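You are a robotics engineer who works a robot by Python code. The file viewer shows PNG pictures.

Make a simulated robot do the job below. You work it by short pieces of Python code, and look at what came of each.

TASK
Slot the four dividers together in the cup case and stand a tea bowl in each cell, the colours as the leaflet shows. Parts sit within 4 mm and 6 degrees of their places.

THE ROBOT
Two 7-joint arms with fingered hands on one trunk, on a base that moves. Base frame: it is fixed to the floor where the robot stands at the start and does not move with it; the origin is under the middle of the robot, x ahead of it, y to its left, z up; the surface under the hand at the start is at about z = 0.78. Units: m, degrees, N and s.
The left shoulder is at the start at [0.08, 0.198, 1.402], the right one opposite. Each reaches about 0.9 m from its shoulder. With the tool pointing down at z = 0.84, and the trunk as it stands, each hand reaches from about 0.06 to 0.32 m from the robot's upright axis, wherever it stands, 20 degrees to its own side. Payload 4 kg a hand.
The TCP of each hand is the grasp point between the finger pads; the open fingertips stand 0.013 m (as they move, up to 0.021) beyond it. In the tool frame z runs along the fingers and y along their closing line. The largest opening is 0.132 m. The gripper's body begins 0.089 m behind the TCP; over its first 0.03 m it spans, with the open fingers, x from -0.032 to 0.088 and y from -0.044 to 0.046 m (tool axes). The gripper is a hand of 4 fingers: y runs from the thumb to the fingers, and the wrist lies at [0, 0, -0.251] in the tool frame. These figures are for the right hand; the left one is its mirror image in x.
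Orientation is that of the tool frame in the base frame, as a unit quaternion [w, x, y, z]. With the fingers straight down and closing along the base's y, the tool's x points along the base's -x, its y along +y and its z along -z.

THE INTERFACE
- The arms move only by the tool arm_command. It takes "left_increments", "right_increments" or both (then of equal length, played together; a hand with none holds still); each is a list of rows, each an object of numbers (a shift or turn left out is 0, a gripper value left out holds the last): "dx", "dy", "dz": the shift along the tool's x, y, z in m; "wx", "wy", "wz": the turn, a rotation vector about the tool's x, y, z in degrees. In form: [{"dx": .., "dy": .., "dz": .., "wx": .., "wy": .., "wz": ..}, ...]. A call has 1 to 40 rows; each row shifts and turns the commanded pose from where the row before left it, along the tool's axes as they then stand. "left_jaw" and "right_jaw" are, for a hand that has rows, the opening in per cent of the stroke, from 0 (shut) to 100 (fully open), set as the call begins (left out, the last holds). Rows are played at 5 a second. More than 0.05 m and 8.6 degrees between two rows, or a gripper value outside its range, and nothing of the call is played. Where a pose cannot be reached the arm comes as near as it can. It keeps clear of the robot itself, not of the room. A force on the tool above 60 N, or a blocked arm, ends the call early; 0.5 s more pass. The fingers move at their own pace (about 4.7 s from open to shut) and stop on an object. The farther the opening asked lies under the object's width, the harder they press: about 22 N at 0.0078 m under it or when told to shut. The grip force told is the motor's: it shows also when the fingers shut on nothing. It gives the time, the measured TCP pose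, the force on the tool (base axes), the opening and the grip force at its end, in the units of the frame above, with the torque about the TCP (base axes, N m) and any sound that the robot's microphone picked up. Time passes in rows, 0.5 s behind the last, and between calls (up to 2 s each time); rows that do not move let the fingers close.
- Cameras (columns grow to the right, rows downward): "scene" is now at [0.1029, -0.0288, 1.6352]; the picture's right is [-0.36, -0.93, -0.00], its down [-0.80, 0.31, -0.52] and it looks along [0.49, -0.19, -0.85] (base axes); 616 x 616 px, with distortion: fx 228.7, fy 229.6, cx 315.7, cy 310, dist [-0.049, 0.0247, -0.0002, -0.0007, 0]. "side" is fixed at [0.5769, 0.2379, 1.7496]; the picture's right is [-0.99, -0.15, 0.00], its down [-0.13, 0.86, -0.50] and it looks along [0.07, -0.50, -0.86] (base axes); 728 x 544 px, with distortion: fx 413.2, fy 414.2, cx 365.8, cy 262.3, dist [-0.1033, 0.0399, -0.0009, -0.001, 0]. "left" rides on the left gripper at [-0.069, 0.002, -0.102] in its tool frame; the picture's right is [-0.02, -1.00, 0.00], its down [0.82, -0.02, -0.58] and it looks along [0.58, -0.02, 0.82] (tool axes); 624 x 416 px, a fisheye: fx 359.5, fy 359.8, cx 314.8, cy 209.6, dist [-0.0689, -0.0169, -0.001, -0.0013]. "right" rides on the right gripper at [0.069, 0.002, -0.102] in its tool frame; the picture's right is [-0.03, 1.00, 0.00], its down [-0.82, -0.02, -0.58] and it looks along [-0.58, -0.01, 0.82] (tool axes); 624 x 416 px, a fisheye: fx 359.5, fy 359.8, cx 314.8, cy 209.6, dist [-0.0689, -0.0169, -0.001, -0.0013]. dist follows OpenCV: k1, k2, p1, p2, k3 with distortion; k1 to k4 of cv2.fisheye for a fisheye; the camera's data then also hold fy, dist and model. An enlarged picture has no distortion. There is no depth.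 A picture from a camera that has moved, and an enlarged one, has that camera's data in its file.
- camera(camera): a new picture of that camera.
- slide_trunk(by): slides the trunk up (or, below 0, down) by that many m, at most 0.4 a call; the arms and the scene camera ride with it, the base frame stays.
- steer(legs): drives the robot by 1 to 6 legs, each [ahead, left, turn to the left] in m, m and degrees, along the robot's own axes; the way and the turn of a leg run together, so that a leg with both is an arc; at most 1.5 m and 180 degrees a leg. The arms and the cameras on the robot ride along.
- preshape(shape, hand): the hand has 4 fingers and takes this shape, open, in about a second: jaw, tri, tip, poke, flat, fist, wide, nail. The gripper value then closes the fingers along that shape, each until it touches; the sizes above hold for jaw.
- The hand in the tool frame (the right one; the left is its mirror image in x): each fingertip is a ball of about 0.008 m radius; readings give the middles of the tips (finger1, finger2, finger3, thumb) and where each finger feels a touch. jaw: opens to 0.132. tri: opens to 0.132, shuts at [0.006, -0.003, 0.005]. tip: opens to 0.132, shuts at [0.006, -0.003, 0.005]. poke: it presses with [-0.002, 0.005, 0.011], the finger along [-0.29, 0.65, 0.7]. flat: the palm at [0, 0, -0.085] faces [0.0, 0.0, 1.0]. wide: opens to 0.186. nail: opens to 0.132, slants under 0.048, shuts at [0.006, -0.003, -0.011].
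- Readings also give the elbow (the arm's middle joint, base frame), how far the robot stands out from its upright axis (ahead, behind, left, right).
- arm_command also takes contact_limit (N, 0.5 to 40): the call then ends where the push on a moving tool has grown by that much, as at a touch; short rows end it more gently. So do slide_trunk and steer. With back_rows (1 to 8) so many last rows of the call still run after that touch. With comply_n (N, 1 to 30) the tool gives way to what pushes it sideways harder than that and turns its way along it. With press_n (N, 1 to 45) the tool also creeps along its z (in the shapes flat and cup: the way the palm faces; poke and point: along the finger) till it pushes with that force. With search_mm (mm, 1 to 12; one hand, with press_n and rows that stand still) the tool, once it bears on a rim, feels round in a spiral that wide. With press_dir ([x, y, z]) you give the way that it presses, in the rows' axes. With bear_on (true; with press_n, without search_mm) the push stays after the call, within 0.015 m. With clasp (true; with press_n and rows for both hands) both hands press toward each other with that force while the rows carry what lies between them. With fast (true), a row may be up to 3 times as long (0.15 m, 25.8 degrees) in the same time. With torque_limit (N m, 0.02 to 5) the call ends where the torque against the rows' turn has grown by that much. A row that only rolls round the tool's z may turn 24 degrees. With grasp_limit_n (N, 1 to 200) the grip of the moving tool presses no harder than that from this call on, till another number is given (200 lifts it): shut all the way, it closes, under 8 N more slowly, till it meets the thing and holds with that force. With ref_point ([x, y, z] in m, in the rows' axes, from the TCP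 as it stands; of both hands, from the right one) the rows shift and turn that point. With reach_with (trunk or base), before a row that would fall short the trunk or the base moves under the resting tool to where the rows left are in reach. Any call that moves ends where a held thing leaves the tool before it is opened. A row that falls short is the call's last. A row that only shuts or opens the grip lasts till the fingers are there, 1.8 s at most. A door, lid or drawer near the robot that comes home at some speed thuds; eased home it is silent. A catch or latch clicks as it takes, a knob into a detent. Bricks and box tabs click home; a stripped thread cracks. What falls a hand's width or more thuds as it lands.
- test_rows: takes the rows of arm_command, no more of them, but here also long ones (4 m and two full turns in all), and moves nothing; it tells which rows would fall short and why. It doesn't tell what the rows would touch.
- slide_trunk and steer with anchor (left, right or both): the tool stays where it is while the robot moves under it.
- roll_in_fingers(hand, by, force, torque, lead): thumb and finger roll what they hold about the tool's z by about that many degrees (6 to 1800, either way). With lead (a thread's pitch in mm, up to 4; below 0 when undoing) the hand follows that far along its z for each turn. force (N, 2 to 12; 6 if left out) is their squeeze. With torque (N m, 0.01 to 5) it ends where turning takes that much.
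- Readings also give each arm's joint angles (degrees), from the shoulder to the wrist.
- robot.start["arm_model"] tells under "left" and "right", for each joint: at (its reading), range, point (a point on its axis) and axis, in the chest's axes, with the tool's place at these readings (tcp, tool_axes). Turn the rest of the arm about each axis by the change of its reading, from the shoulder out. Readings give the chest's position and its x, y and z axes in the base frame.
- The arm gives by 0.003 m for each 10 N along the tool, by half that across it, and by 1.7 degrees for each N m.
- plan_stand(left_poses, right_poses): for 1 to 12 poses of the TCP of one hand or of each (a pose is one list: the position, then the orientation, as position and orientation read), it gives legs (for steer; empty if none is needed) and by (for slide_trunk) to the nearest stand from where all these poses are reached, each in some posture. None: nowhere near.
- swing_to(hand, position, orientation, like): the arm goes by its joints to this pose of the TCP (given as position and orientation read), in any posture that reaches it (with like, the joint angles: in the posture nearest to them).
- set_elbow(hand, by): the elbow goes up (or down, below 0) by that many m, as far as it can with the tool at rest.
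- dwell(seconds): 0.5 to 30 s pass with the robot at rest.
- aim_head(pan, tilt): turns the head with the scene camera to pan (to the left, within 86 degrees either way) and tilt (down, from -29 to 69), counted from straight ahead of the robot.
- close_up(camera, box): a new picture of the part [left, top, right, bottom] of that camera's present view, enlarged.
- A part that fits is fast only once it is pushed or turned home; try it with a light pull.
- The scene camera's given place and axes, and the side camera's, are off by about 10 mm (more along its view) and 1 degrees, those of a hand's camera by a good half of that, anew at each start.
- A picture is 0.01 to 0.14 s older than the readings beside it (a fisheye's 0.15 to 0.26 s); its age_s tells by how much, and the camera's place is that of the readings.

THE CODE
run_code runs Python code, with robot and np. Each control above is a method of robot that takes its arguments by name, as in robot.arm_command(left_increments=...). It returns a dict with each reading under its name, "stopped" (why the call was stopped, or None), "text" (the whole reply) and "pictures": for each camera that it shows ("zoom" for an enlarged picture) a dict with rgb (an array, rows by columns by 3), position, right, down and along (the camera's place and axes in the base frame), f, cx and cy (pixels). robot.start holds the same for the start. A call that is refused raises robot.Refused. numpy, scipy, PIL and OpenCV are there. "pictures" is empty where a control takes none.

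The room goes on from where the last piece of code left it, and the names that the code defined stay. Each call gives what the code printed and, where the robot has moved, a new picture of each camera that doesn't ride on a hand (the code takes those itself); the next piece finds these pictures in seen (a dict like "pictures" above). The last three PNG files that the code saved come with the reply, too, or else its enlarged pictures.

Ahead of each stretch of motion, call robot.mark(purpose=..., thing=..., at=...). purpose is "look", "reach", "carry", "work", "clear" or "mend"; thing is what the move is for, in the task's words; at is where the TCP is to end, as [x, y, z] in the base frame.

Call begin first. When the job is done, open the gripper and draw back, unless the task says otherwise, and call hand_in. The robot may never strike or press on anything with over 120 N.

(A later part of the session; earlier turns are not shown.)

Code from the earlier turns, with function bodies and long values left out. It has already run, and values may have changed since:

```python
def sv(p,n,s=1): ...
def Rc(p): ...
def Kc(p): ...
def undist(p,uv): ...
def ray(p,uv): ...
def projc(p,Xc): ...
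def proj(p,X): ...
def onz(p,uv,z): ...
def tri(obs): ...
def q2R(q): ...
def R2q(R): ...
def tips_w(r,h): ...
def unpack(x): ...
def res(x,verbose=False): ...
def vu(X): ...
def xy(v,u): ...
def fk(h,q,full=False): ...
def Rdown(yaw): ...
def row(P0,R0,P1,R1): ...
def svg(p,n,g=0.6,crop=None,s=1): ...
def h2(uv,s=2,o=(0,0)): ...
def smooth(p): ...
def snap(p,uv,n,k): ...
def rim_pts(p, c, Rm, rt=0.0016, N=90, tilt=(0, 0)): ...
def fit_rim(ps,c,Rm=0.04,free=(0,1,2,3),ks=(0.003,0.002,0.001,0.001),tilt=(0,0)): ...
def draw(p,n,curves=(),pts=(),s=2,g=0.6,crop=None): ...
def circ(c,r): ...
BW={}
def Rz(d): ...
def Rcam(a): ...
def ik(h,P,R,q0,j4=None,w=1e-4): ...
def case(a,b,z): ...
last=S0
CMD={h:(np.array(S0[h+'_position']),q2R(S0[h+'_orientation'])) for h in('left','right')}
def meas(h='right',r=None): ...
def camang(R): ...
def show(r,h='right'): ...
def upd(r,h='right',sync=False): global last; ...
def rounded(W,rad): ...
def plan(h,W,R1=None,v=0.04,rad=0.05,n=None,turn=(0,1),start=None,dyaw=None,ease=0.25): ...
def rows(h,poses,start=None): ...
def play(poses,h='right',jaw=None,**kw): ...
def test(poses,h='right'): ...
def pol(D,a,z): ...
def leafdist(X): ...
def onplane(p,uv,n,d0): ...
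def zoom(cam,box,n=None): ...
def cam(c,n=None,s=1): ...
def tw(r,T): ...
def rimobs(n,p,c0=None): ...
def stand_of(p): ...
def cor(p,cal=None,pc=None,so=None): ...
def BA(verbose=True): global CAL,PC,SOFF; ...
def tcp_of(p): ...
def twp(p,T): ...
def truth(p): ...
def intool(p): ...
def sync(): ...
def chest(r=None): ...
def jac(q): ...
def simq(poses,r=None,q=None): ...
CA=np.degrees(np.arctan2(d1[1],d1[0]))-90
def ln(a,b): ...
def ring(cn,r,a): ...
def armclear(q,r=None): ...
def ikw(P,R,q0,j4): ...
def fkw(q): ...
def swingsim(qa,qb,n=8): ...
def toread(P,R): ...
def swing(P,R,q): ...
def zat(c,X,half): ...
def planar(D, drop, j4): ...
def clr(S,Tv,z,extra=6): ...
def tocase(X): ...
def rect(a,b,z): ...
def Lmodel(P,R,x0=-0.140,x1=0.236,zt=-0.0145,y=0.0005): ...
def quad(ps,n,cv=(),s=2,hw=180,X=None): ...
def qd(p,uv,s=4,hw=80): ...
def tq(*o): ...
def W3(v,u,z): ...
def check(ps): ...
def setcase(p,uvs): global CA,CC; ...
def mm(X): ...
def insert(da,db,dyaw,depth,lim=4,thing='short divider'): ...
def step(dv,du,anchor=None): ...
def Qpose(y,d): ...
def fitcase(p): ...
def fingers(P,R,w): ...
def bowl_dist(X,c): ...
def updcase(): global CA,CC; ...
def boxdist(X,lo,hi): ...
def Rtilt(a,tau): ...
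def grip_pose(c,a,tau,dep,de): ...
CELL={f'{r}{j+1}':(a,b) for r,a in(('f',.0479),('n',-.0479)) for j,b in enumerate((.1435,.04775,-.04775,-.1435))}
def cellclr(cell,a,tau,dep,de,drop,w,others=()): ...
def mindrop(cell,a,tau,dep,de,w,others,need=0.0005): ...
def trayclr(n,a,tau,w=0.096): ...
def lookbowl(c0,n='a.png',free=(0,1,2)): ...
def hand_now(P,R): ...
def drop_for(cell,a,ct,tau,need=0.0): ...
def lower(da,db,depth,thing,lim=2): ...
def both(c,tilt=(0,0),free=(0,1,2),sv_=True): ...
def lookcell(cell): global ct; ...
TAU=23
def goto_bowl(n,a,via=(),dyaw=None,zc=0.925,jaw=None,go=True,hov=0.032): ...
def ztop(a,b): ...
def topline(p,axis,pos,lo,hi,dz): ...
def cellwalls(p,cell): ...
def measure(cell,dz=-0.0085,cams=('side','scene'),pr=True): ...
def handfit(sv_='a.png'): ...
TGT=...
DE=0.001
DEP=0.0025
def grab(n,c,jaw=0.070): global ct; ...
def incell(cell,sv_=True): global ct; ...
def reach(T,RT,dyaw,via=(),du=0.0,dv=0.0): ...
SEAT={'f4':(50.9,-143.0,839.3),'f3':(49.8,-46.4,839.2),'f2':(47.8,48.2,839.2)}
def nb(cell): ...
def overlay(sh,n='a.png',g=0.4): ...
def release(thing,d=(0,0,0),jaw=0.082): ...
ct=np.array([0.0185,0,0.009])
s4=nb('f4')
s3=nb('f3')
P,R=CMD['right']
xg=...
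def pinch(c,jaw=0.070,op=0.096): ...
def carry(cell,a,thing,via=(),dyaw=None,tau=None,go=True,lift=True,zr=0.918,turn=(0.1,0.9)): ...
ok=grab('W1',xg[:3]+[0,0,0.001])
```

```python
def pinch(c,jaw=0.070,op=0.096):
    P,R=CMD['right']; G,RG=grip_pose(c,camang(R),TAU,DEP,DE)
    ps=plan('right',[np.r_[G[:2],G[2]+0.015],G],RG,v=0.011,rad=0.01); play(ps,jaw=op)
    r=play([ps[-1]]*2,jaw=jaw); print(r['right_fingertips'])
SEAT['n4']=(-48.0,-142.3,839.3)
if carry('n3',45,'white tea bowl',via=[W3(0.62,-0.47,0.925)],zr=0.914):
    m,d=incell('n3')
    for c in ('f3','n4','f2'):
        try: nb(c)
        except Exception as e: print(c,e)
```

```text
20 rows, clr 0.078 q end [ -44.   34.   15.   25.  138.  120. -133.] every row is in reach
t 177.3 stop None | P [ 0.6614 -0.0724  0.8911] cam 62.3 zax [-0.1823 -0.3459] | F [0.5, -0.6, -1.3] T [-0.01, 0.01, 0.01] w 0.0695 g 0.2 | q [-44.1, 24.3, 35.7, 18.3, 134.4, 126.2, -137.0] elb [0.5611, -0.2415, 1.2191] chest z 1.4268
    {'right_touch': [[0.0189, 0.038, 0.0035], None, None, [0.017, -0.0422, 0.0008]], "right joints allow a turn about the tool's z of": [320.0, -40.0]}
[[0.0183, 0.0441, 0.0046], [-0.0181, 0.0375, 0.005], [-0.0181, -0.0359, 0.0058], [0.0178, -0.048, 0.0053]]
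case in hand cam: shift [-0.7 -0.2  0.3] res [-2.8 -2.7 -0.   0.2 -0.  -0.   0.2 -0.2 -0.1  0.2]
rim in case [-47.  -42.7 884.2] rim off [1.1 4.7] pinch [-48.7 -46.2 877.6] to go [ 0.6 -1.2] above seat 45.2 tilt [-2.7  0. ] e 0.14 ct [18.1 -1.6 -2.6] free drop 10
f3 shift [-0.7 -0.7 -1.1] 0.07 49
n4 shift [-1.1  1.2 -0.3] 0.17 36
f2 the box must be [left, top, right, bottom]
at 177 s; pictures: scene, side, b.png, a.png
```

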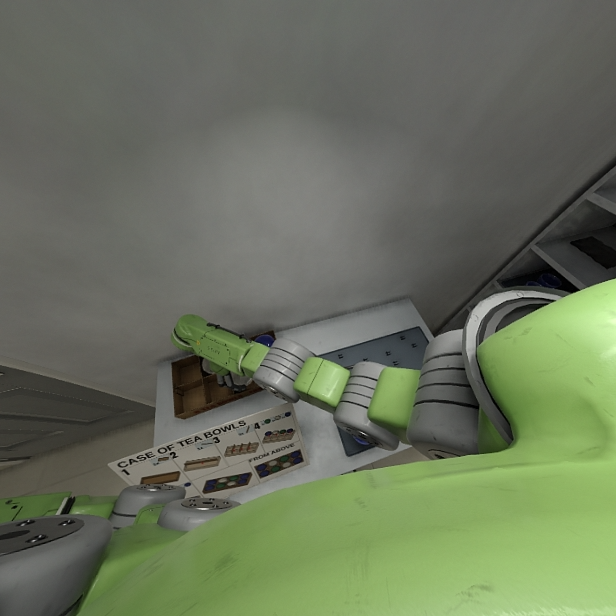

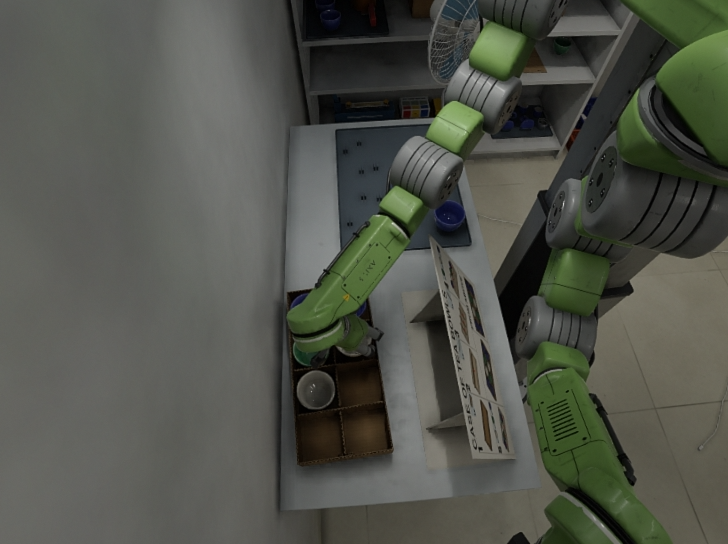

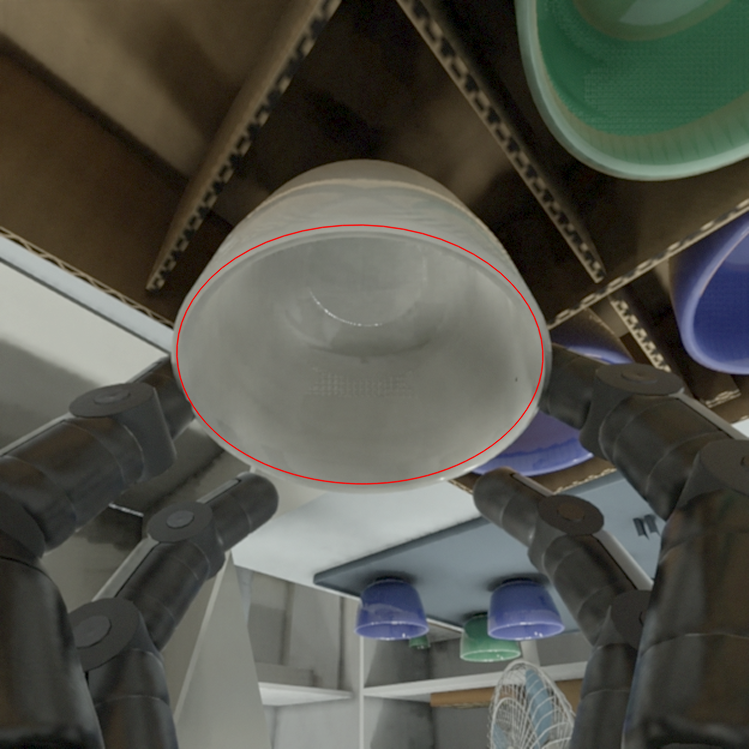

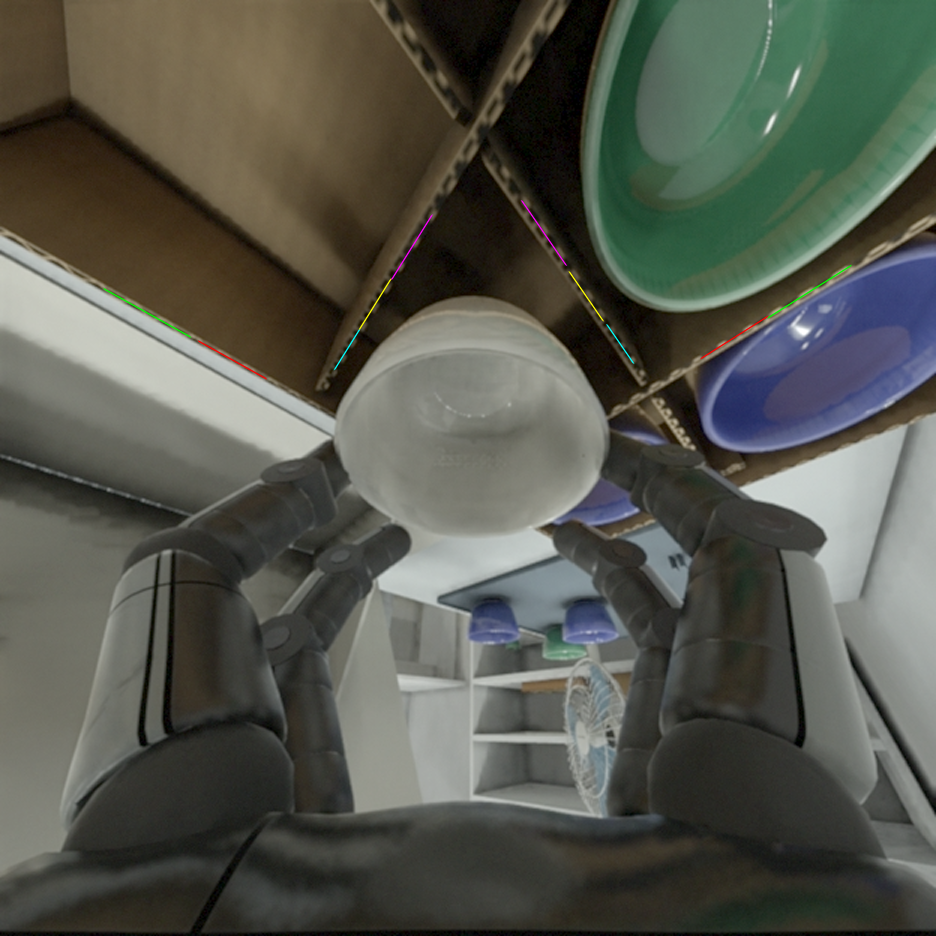

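```python
lower(0.0003,-0.0020,0.0355,'white tea bowl'); m,d=incell('n3'); s3=nb('f3'); s4=nb('f4')
```

```text
8 rows, clr 0.087 q end [ -44.   31.   22.   19.  140.  117. -131.] every row is in reach
t 179.4 stop None | P [ 0.6614 -0.0762  0.8544] cam 62.33 zax [-0.1818 -0.3504] | F [0.4, -0.8, -0.8] T [-0.02, -0.01, -0.04] w 0.0695 g 0.2 | q [-43.9, 30.0, 24.0, 18.9, 139.2, 117.9, -132.2] elb [0.564, -0.2331, 1.2122] chest z 1.4268
    {'right_touch': [[0.0189, 0.0381, 0.0039], None, None, [0.0177, -0.0426, 0.0016]], "right joints allow a turn about the tool's z of": [310.0, -40.0]}
[[0.0183, 0.0441, 0.0046], [-0.0181, 0.0375, 0.005], [-0.0181, -0.0359, 0.0058], [0.0178, -0.048, 0.0053]]
case in hand cam: shift [ 0.4 -0.6 -0.3] res [-2.6 -3.1  0.   0.1  0.1 -0.2  0. ]
rim in case [-47.3 -46.9 850.2] rim off [0.8 0.5] pinch [-48.9 -50.2 843.6] to go [0.8 2.8] above seat 11.2 tilt [-3.   0.3] e 0.18 ct [17.9 -1.6 -2.4] free drop 10
f3 shift [ 0.4 -0.5 -1.4] 0.05 55
f4 shift [ 0.8  0.  -1.2] 0.09 62
at 179 s; pictures: scene, side, b.png, a.png
```

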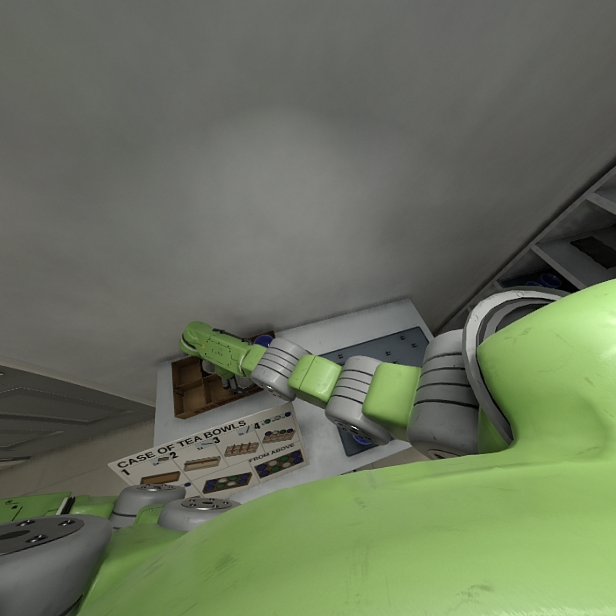

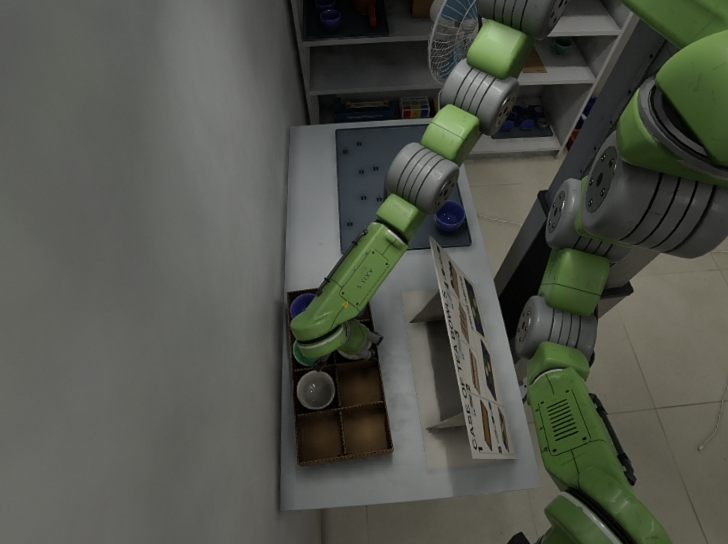

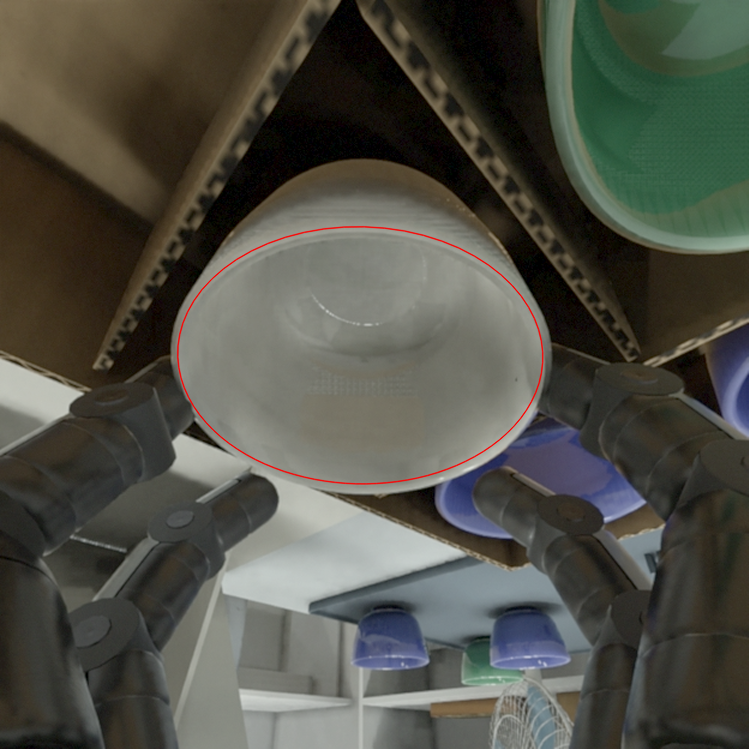

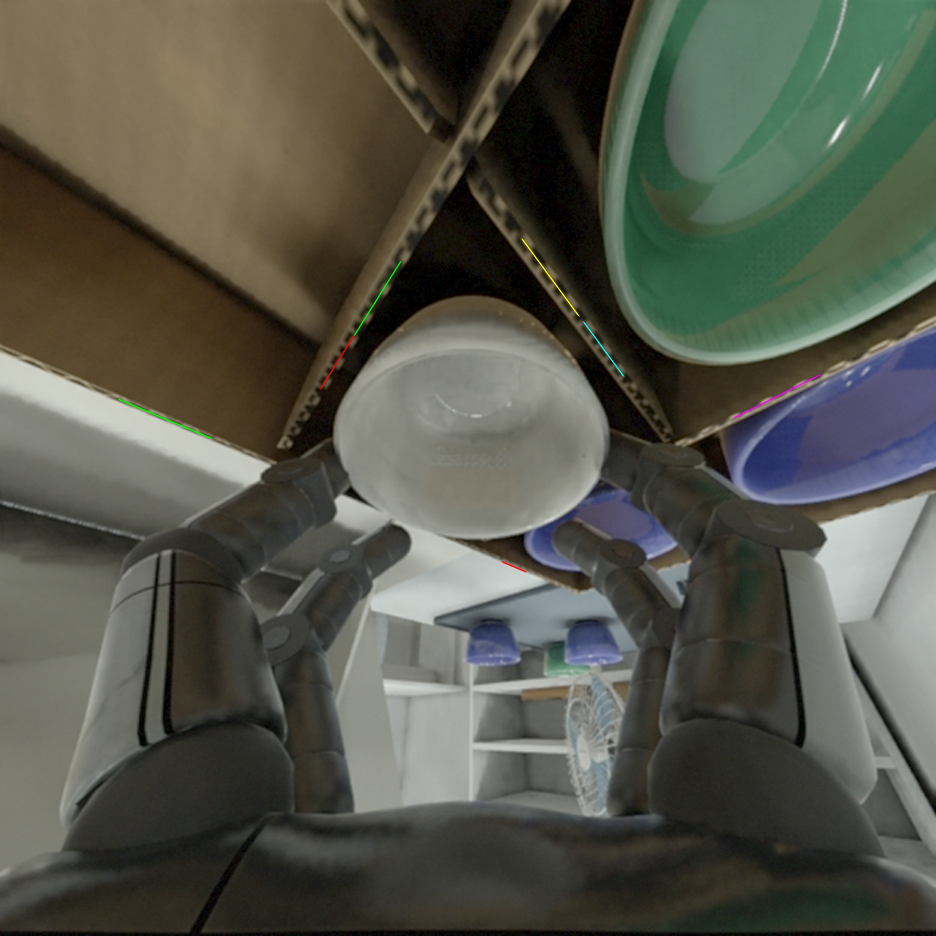

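```python
release('white tea bowl',(0.0011,0.0019,-0.0016)); ct=np.array([0.018,-0.001,0.008]); m,d=incell('n3'); s4=nb('f4'); s3=nb('f3'); P,R=CMD['right']; print(np.array(mm(P+R@ct))-(s4+s3)/2)
for a in (280,300,320,335):
    print(a,end=' '); goto_bowl('G2',a,via=[W3(0.62,-0.48,0.925)],go=False,zc=0.915)
```

```text
t 180.7 stop None | P [ 0.6622 -0.0733  0.8536] cam 62.32 zax [-0.1796 -0.347 ] | F [-0.6, 0.5, 0.5] T [-0.02, -0.03, -0.01] w 0.0827 g 0.1 | q [-44.0, 31.7, 22.0, 18.6, 139.8, 116.8, -131.5] elb [0.5638, -0.2303, 1.2137] chest z 1.4268
    {'left_mean force': [0.1, 0.05, 0.04], 'right_mean force': [-0.39, 0.12, -0.11], "right joints allow a turn about the tool's z of": [310.0, -40.0]}
[[0.0188, 0.0489, 0.0062], [-0.0174, 0.0482, 0.006], [-0.0188, -0.0493, 0.0062], [0.018, -0.0504, 0.0056]]
case in hand cam: shift [-1.2 -4.2 -3.3] res [-0.  -0.  -0.1  0.1 -1.1  0.2 -0. ]
rim in case [-49.  -42.4 841.4] rim off [-0.9  5. ] pinch [-46.8 -43.  843.6] to go [-1.3 -4.4] above seat 2.4 tilt [ 0.2 -0.3] e 0.08 ct [17.1 -2.4  7.5] free drop 3
f4 shift [-0.5  1.6 -1.1] 0.09 50
f3 shift [-0.7  0.7 -1.5] 0.09 56
[[-49.6  -47.75 839.4 ]]
280 26 rows, clr 0.089 q end [  89.  -34.   67.   48.  136.  130. -130.] right hand would fall short: row 16, 17, 18, 19, 20, 21 (row 16: the arm would meet the robot's body; short by 0.03 m and 7.0 degrees; another posture of the arm reaches the last pose; with reach_with the robot looks for a place from which the rows are in reach)
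300 22 rows, clr 0.09 q end [  84.  -36.   71.   43.  131.  127. -144.] right hand would fall short: row 13, 14, 15, 16, 17, 18 (row 13: the arm would meet the robot's body; short by 0.027 m and 6.0 degrees; another posture of the arm reaches the last pose; with reach_with the robot looks for a place from which the rows are in reach)
320 19 rows, clr 0.09 q end [  79.  -39.   75.   41.  129.  123. -156.] right hand would fall short: row 10, 12, 13, 14 (row 10: the arm would meet the robot's body; short by 0.012 m and 2.0 degrees; another posture of the arm reaches the last pose; with reach_with the robot looks for a place from which the rows are in reach)
335 20 rows, clr 0.09 q end [  76.  -42.   78.   41.  127.  118. -164.] right hand would fall short: row 11, 12, 13, 14, 15, 16 (row 11: the arm would meet the robot's body; short by 0.022 m and 3.0 degrees; another posture of the arm reaches the last pose; with reach_with the robot looks for a place from which the rows are in reach)
at 181 s; pictures: scene, side, b.png, a.png
```

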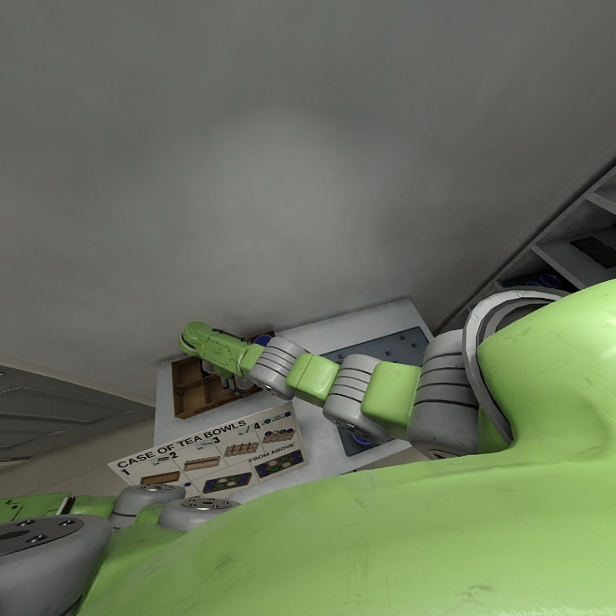

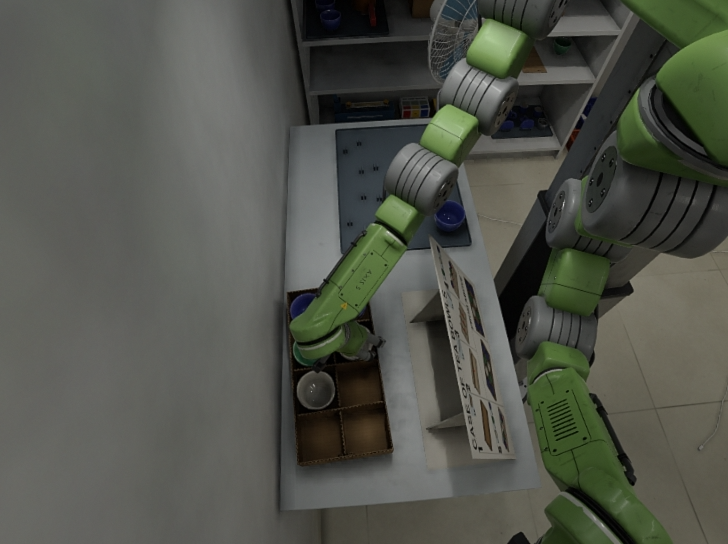

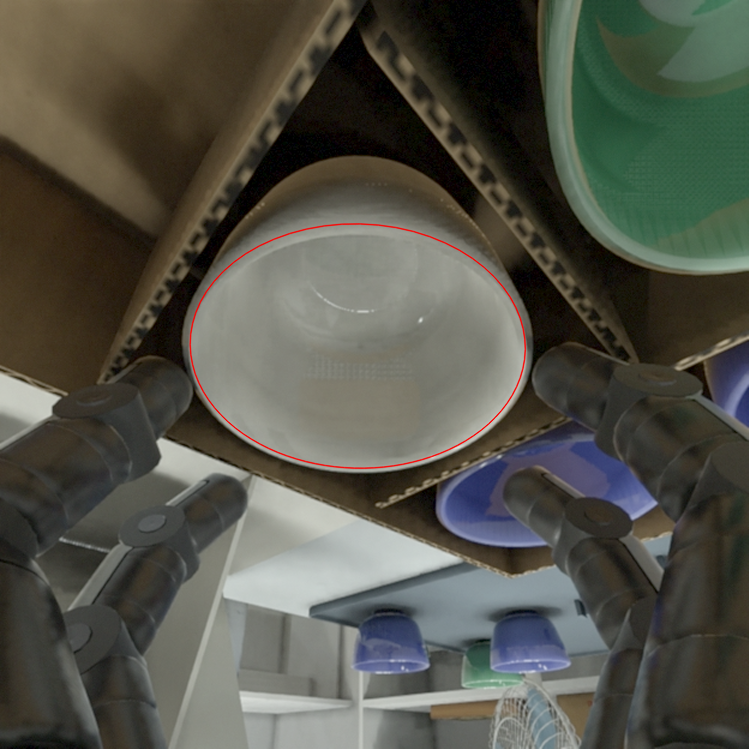

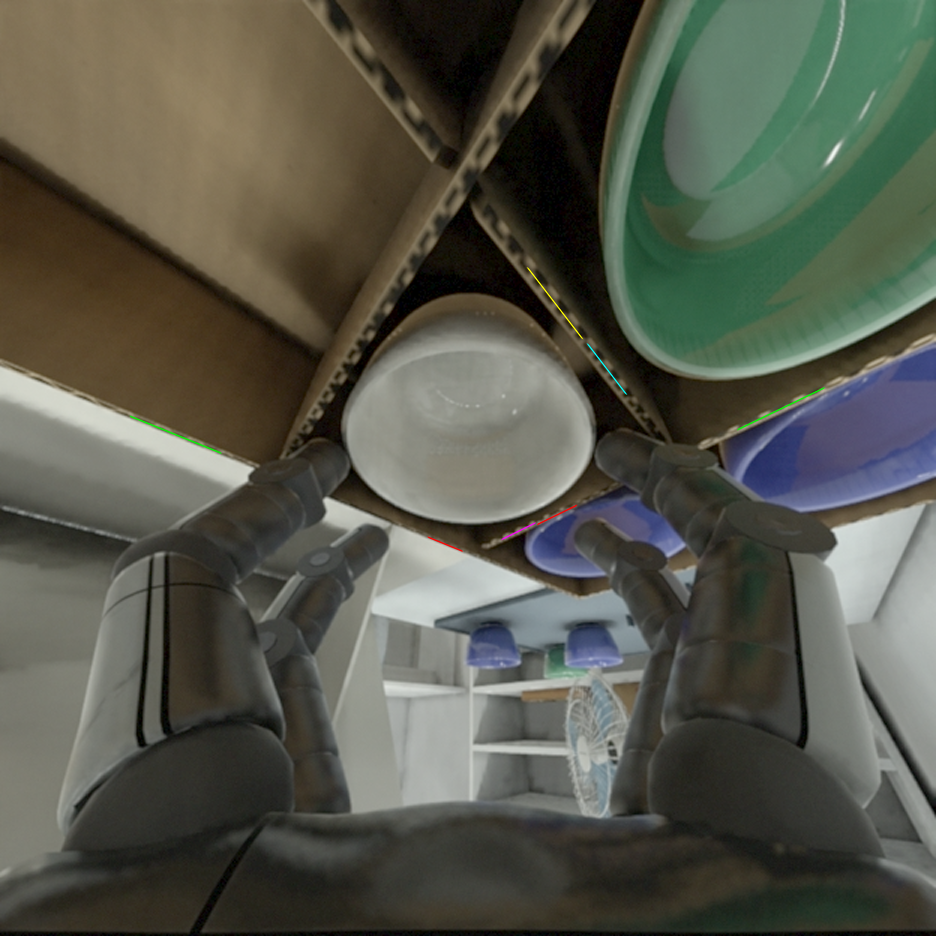

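```python
SEAT['n3']=(-49.6,-47.7,839.3)
def reach(T,RT,dyaw,via=(),du=0.0,dv=0.0,zc=0.918):
    P,R=CMD['right']; off=np.r_[xy(dv,du),0]; N=W3(0.68,-0.55,0.92)
    ps=plan('right',[np.r_[P[:2],0.91],N],RT,n=14,dyaw=dyaw,turn=(0.3,1)); ps2=plan('right',[*[w-off for w in via],np.r_[T[:2],zc]-off,T-off],RT,n=20,start=ps[-1],rad=0.02)
    qs=simq(ps+ps2); r=dict(last); r['chest position']=(np.array(last['chest position'])+off).tolist()
    return min(armclear(q,r) for q in qs[14:]),armclear(qs[-1],r),qs[-1].round(0).tolist(),test(ps+ps2)[:130]
for du in (0.13,0.15):
  for c,aa in (('n2',(45,315)),('n1',(45,315)),('f1',(135,225,315))):
    for a in aa:
        T,RT=grip_pose(case(*CELL[c],0.845),CA+a,TAU,DEP,DE)
        print(du,c,a,reach(T,RT,{45:0,315:-90,225:-180,135:-270}[a],du=du))
print(vu(np.array(last['chest position'])[:2]),last['robot x, y, heading'])
```

```text
0.13 n2 45 (0.083, 0.083, [-42.0, 18.0, 42.0, 13.0, 139.0, 117.0, -133.0], 'every row is in reach')
0.13 n2 315 (0.014, 0.014, [-30.0, -0.0, 34.0, 52.0, 164.0, 114.0, -54.0], 'every row is in reach')
0.13 n1 45 (0.107, 0.116, [-49.0, 57.0, -10.0, 21.0, 146.0, 110.0, -122.0], 'right hand would fall short: row 33 (row 33: the arm is stretched; short by 0.004 m and 0.0 degrees; the last pose is in reach wit')
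0.13 n1 315 (0.031, 0.031, [-40.0, 19.0, 16.0, 50.0, 164.0, 106.0, -41.0], 'right hand would fall short: row 32, 33, 34 (row 32: joint 5 at its end (1 is at the shoulder); short by 0.004 m and 0.0 degrees; ')
0.13 f1 135 (0.018, 0.095, [-51.0, 50.0, -5.0, 24.0, 131.0, 87.0, 168.0], 'every row is in reach')
0.13 f1 225 (0.013, 0.017, [-42.0, 14.0, 18.0, 54.0, 161.0, 75.0, 64.0], 'every row is in reach')
0.13 f1 315 (0.06, 0.158, [-34.0, 59.0, -12.0, 19.0, 164.0, 87.0, -46.0], 'right hand would fall short: row 31, 32, 33, 34 (row 31: joint 5 at its end (1 is at the shoulder); short by 0.024 m and 0.0 degre')
0.15 n2 45 (0.079, 0.079, [-40.0, 12.0, 48.0, 13.0, 138.0, 118.0, -135.0], 'every row is in reach')
0.15 n2 315 (0.012, 0.012, [-28.0, -3.0, 37.0, 53.0, 164.0, 115.0, -57.0], 'every row is in reach')
0.15 n1 45 (0.107, 0.112, [-48.0, 47.0, 5.0, 14.0, 146.0, 109.0, -123.0], 'every row is in reach')
0.15 n1 315 (0.024, 0.024, [-38.0, 14.0, 19.0, 52.0, 164.0, 108.0, -44.0], 'right hand would fall short: row 33, 34 (row 33: joint 5 at its end (1 is at the shoulder); short by 0.004 m and 0.0 degrees; anot')
0.15 f1 135 (0.018, 0.068, [-50.0, 38.0, 4.0, 34.0, 129.0, 94.0, 161.0], 'every row is in reach')
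0.15 f1 225 (0.01, 0.01, [-40.0, 11.0, 19.0, 57.0, 161.0, 76.0, 62.0], 'every row is in reach')
0.15 f1 315 (0.058, 0.131, [-32.0, 49.0, -6.0, 28.0, 164.0, 94.0, -48.0], 'right hand would fall short: row 31, 32, 33, 34 (row 31: joint 5 at its end (1 is at the shoulder); short by 0.013 m and 0.0 degre')
[ 0.2484 -0.332 ] [0.3134, -0.2735, 15.6]
at 181 s; pictures: scene, side
```

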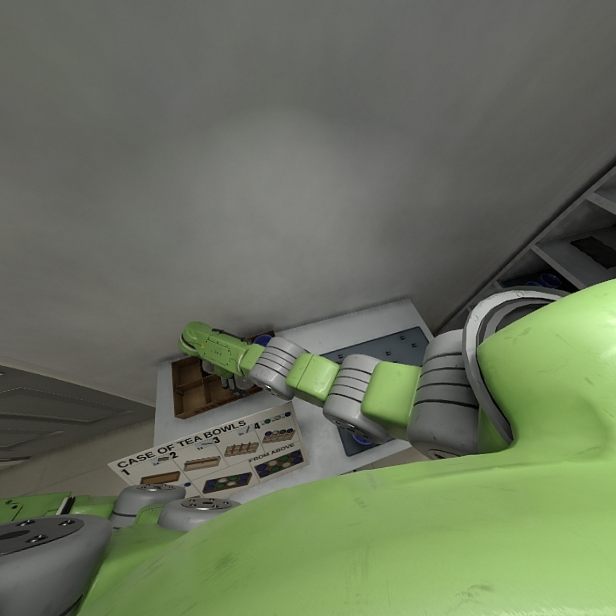

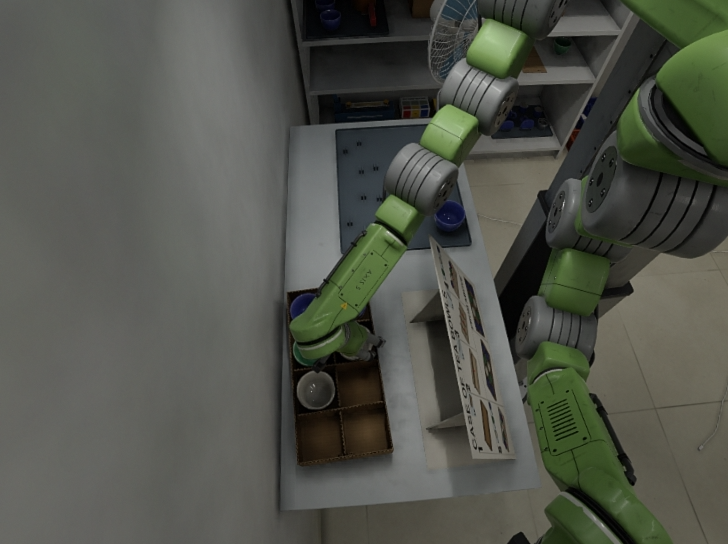

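```python
if goto_bowl('G2',315,via=[W3(0.61,-0.63,0.918)],zc=0.915):
    x,h=lookbowl(BW['G2']); xg=x.copy(); updcase(); M={}
    for c in('f4','f3','f2','n4','n3'): M[c]=measure(c,-0.008)
```

```text
20 rows, clr 0.09 q end [  80.  -38.   74.   41.  129.  124. -153.] every row is in reach
t 184.3 stop stopped in row 15 (right hand): the arm was blocked (arm near the robot's body); the commanded pose is now the measured one | P [ 0.6794 -0.5228  0.9209] cam 345.36 zax [-0.3732  0.1097] | F [0.3, -0.1, 0.6] T [0.0, -0.01, 0.0] w 0.0829 g 0.1 | q [34.3, -38.2, 84.4, 41.6, 122.8, 143.2, -150.3] elb [0.4821, -0.4569, 1.2014] chest z 1.4232
    {"right joints allow a turn about the tool's z of": [340.0, -30.0], 'stops so far': 1, 'stopped in row 15 (right hand)': "the arm was blocked (arm near the robot's body); the commanded pose is now the measured one"}
at 184 s; pictures: scene, side
```

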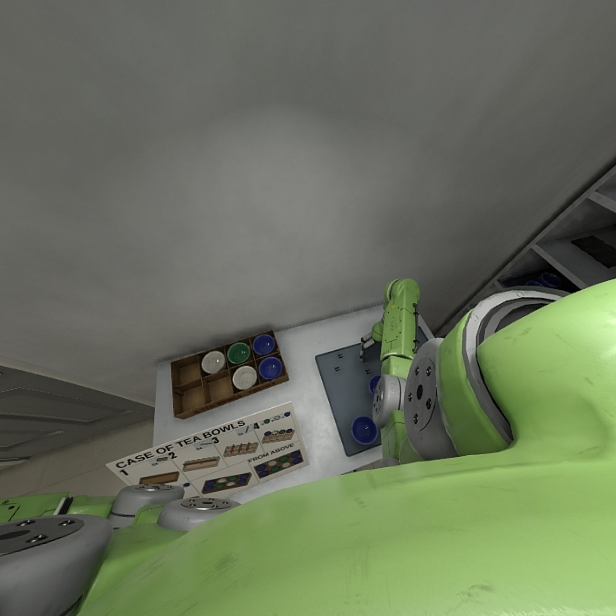

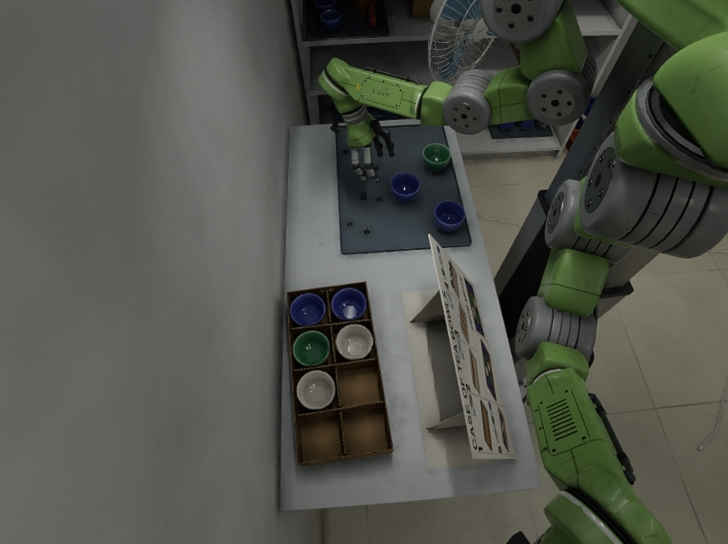

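```python
sync(); updcase(); M={}
for c in('f4','f3','f2','n4','n3'): M[c]=measure(c,-0.008)
def bodymargin(ps,r=None,q=None):
    Q=np.array(simq(ps,r,q)); k=(Q[:,0]>10)&(Q[:,0]<65); return (Q[k,1].min().round(0) if k.any() else None),Q[::2,:2].round(0).astype(int).tolist()
P,R=CMD['right']
for a in (315,290):
  G,RG=grip_pose(BW['G2'],a,TAU,DEP,DE)
  for via in ([W3(0.6,-0.72,0.905)],[W3(0.56,-0.76,0.9)],[W3(0.55,-0.8,0.9)]):
    ps=plan('right',[*via,np.r_[G[:2],0.9],G+[0,0,0.032]],RG,v=0.04,rad=[0.1,0.03],ease=0.2); print(a,bodymargin(ps),end=' '); check(ps)
```

```text
case moved [0. 0.] -0.0 0.5 100
f4 side walls [   1.    96.3 -191.6  -97.5] rim [  51.1 -143.5] R 40.5 off [2.5 1. ] e 0.04 90
f4 scene walls [   1.4   95.9 -190.9  -95.4] rim [  49.  -141.6] R 41.9 off [0.3 1.5] e 0.31 89
f3 side walls [  0.6  96.  -97.5  -1.3] rim [ 49.9 -47.1] R 40.5 off [1.6 2.3] e 0.02 90
f3 scene walls [  1.4  95.7 -95.4   0.8] rim [ 49.8 -45.2] R 40.5 off [1.3 2.1] e 0.1 90
f2 side walls [ 0.5 95.9 -1.3 96.9] rim [47.6 47.5] R 40.6 off [-0.6 -0.3] e 0.04 90
f2 scene walls [ 0.4 95.3  0.9 98.8] rim [47.3 49.3] R 40.6 off [-0.6 -0.5] e 0.13 90
n4 side walls [ -95.8    1.  -191.7  -95.6] rim [ -47.7 -143. ] R 40.5 off [-0.3  0.6] e 0.06 90
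n4 scene walls [ -96.1    1.5 -191.2  -93.6] rim [ -48.1 -141.7] R 40.5 off [-0.8  0.7] e 0.01 90
n3 side walls [-96.1   0.6 -95.5  -1.8] rim [-49.3 -46.6] R 42.2 off [-1.6  2.1] e 0.24 78
n3 scene walls [-95.9   1.2 -93.6   0.1] rim [-50.1 -47.3] R 41.1 off [-2.7 -0.6] e 0.26 90
315 (np.float64(-40.0), [[36, -33], [46, -26], [58, -36], [71, -43], [80, -42]]) 9 rows, clr 0.213 q end [  80.  -42.   81.   44.  124.  131. -158.] every row is in reach
315 (np.float64(-35.0), [[37, -34], [50, -25], [63, -35], [78, -44]]) 8 rows, clr 0.213 q end [  80.  -42.   81.   44.  124.  131. -158.] every row is in reach
315 (np.float64(-35.0), [[37, -35], [49, -21], [61, -24], [72, -38], [80, -43]]) 9 rows, clr 0.213 q end [  80.  -43.   81.   44.  124.  131. -158.] every row is in reach
290 (np.float64(-32.0), [[36, -32], [50, -27], [66, -37], [84, -41]]) 8 rows, clr 0.213 q end [  87.  -39.   76.   47.  128.  137. -142.] every row is in reach
290 (np.float64(-34.0), [[38, -34], [52, -25], [67, -33], [84, -41]]) 8 rows, clr 0.213 q end [  87.  -39.   76.   47.  128.  137. -142.] every row is in reach
290 (np.float64(-35.0), [[37, -35], [50, -20], [64, -22], [77, -36], [87, -39]]) 9 rows, clr 0.213 q end [  87.  -39.   76.   47.  128.  137. -142.] every row is in reach
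at 184 s; pictures: scene, side, 659_zoom.png, 661_zoom.png, 663_zoom.png
```

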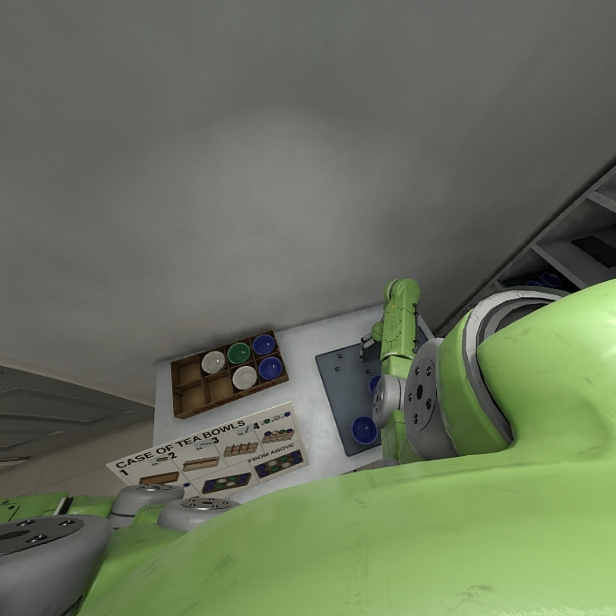

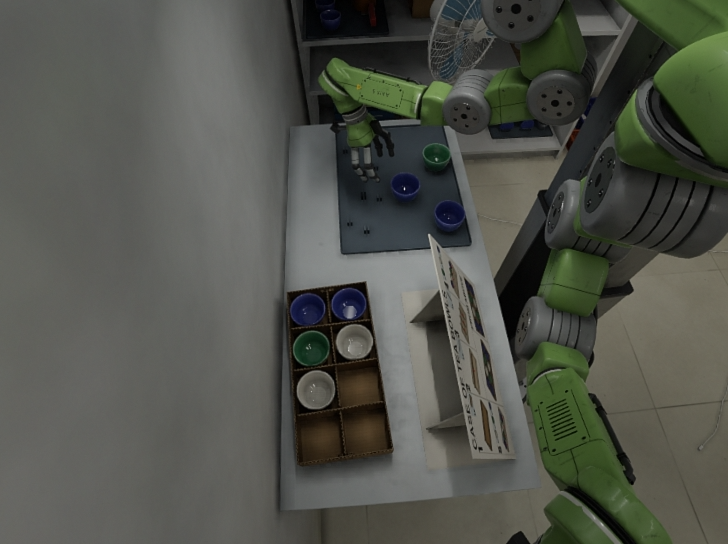

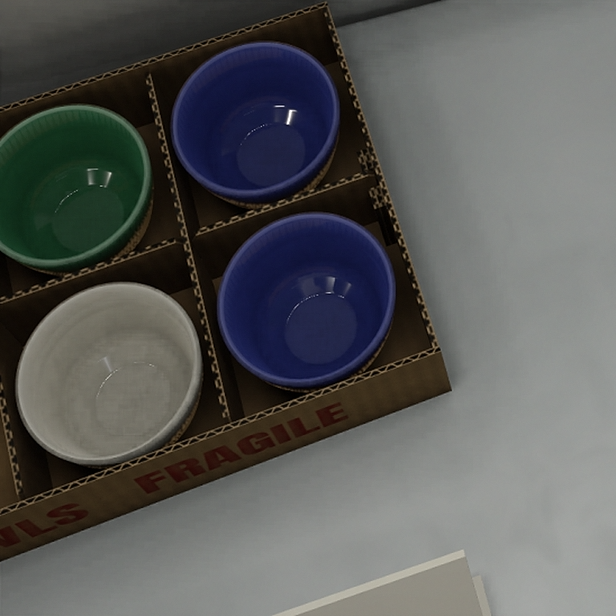

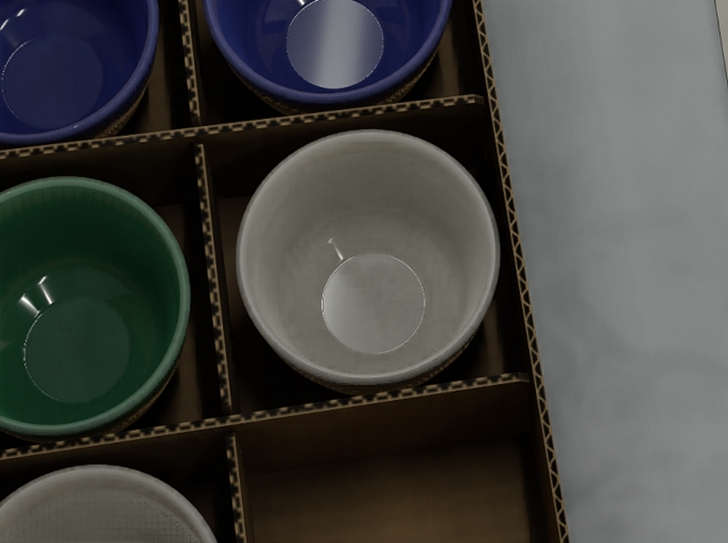

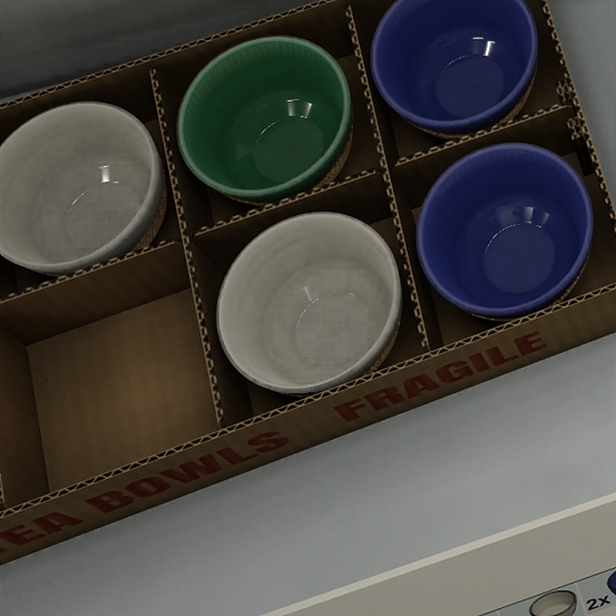

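```python
SEAT['n3']=(-50.0,-47.6,839.3)
G,RG=grip_pose(BW['G2'],305,TAU,DEP,DE)
ps=plan('right',[W3(0.56,-0.78,0.9),np.r_[G[:2],0.895],G+[0,0,0.032]],RG,v=0.034,rad=[0.08,0.012],ease=0.2); print(bodymargin(ps))
if check(ps+[(G,RG)]):
    robot.mark(purpose='reach',thing='green tea bowl',at=G.tolist())
    r=play(ps)
    if not r['stopped']: x,h=lookbowl(BW['G2']); xg=x.copy()
```

```text
(np.float64(-36.0), [[36, -36], [45, -23], [55, -20], [65, -31], [76, -40], [83, -41]])
12 rows, clr 0.213 q end [  83.  -36.   72.   44.  130.  128. -148.] every row is in reach
t 187.6 stop None | P [ 0.5109 -0.6555  0.8827] cam 305.02 zax [-0.2256  0.3185] | F [-0.8, 0.0, -0.2] T [0.03, -0.01, 0.0] w 0.0829 g 0.0 | q [83.0, -41.3, 79.2, 45.3, 125.6, 133.5, -151.9] elb [0.4522, -0.4616, 1.1887] chest z 1.423
    {"right joints allow a turn about the tool's z of": [350.0, -20.0], 'stops so far': 1}
rim [ 0.5176 -0.6641  0.8353] off [-3.4  1.7 -6.5] tilt [0. 0.] e 0.3 89 in tool [31.2 -0.7 38.8]
at 188 s; pictures: scene, side, a.png
```

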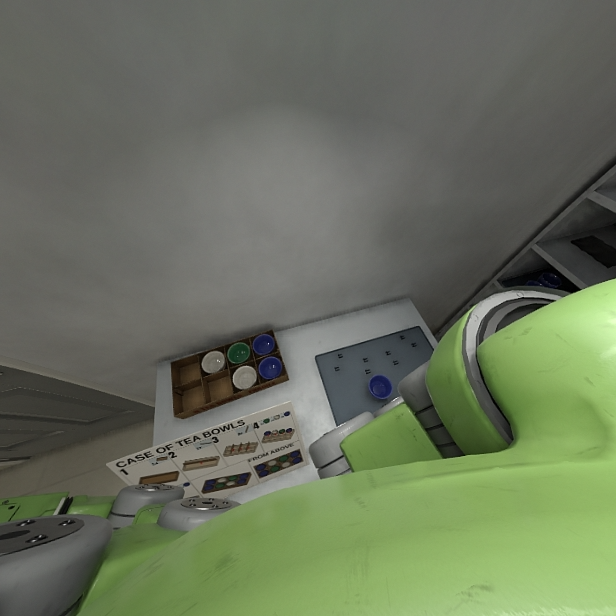

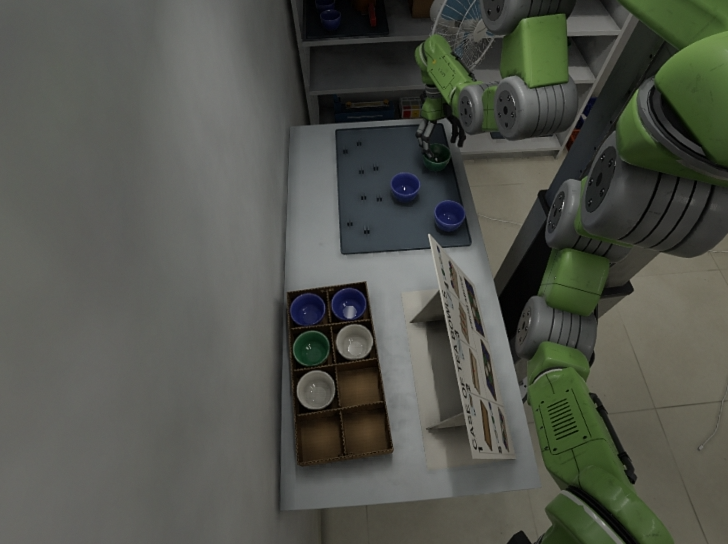

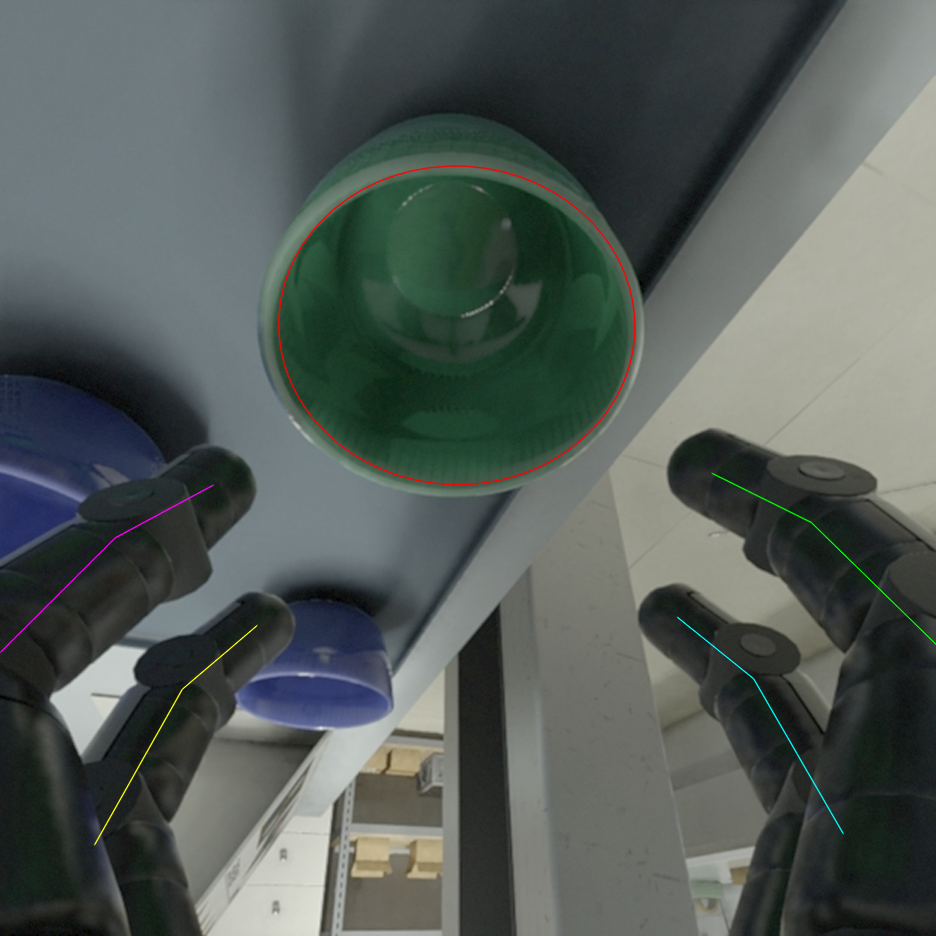

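```python
def refit(h,c0,n='a.png'):
    res=[]
    for dx in(-.002,0,.002):
        for dy in(-.002,0,.002):
            for dz in(-.003,0):
                x,e,k=fit_rim([h],np.array(c0)+[dx,dy,dz],0.0402,free=(0,1,2),ks=(0.002,0.0015,0.001,0.001)); res.append((e+0.01*(90-k),x))
    res.sort(key=lambda t:t[0]); P,R=CMD['right']
    print([(round(e,2),(R.T@(x[:3]-P)*1000).round(1).tolist()) for e,x in res[:10:2]]); x=res[0][1]; draw(h,n,[circ(x[:3],0.0402)],s=1.5); print(x[:3]); return x
xg=refit(h,BW['G2'])
```

```text
[(np.float64(0.17), [31.5, -2.0, 35.3]), (np.float64(0.18), [31.5, -2.0, 35.3]), (np.float64(0.18), [31.5, -2.0, 35.3]), (np.float64(0.18), [31.5, -2.0, 35.3]), (np.float64(0.18), [31.5, -2.0, 35.3])]
[ 0.5197 -0.6647  0.8384]
at 188 s; pictures: a.png
```

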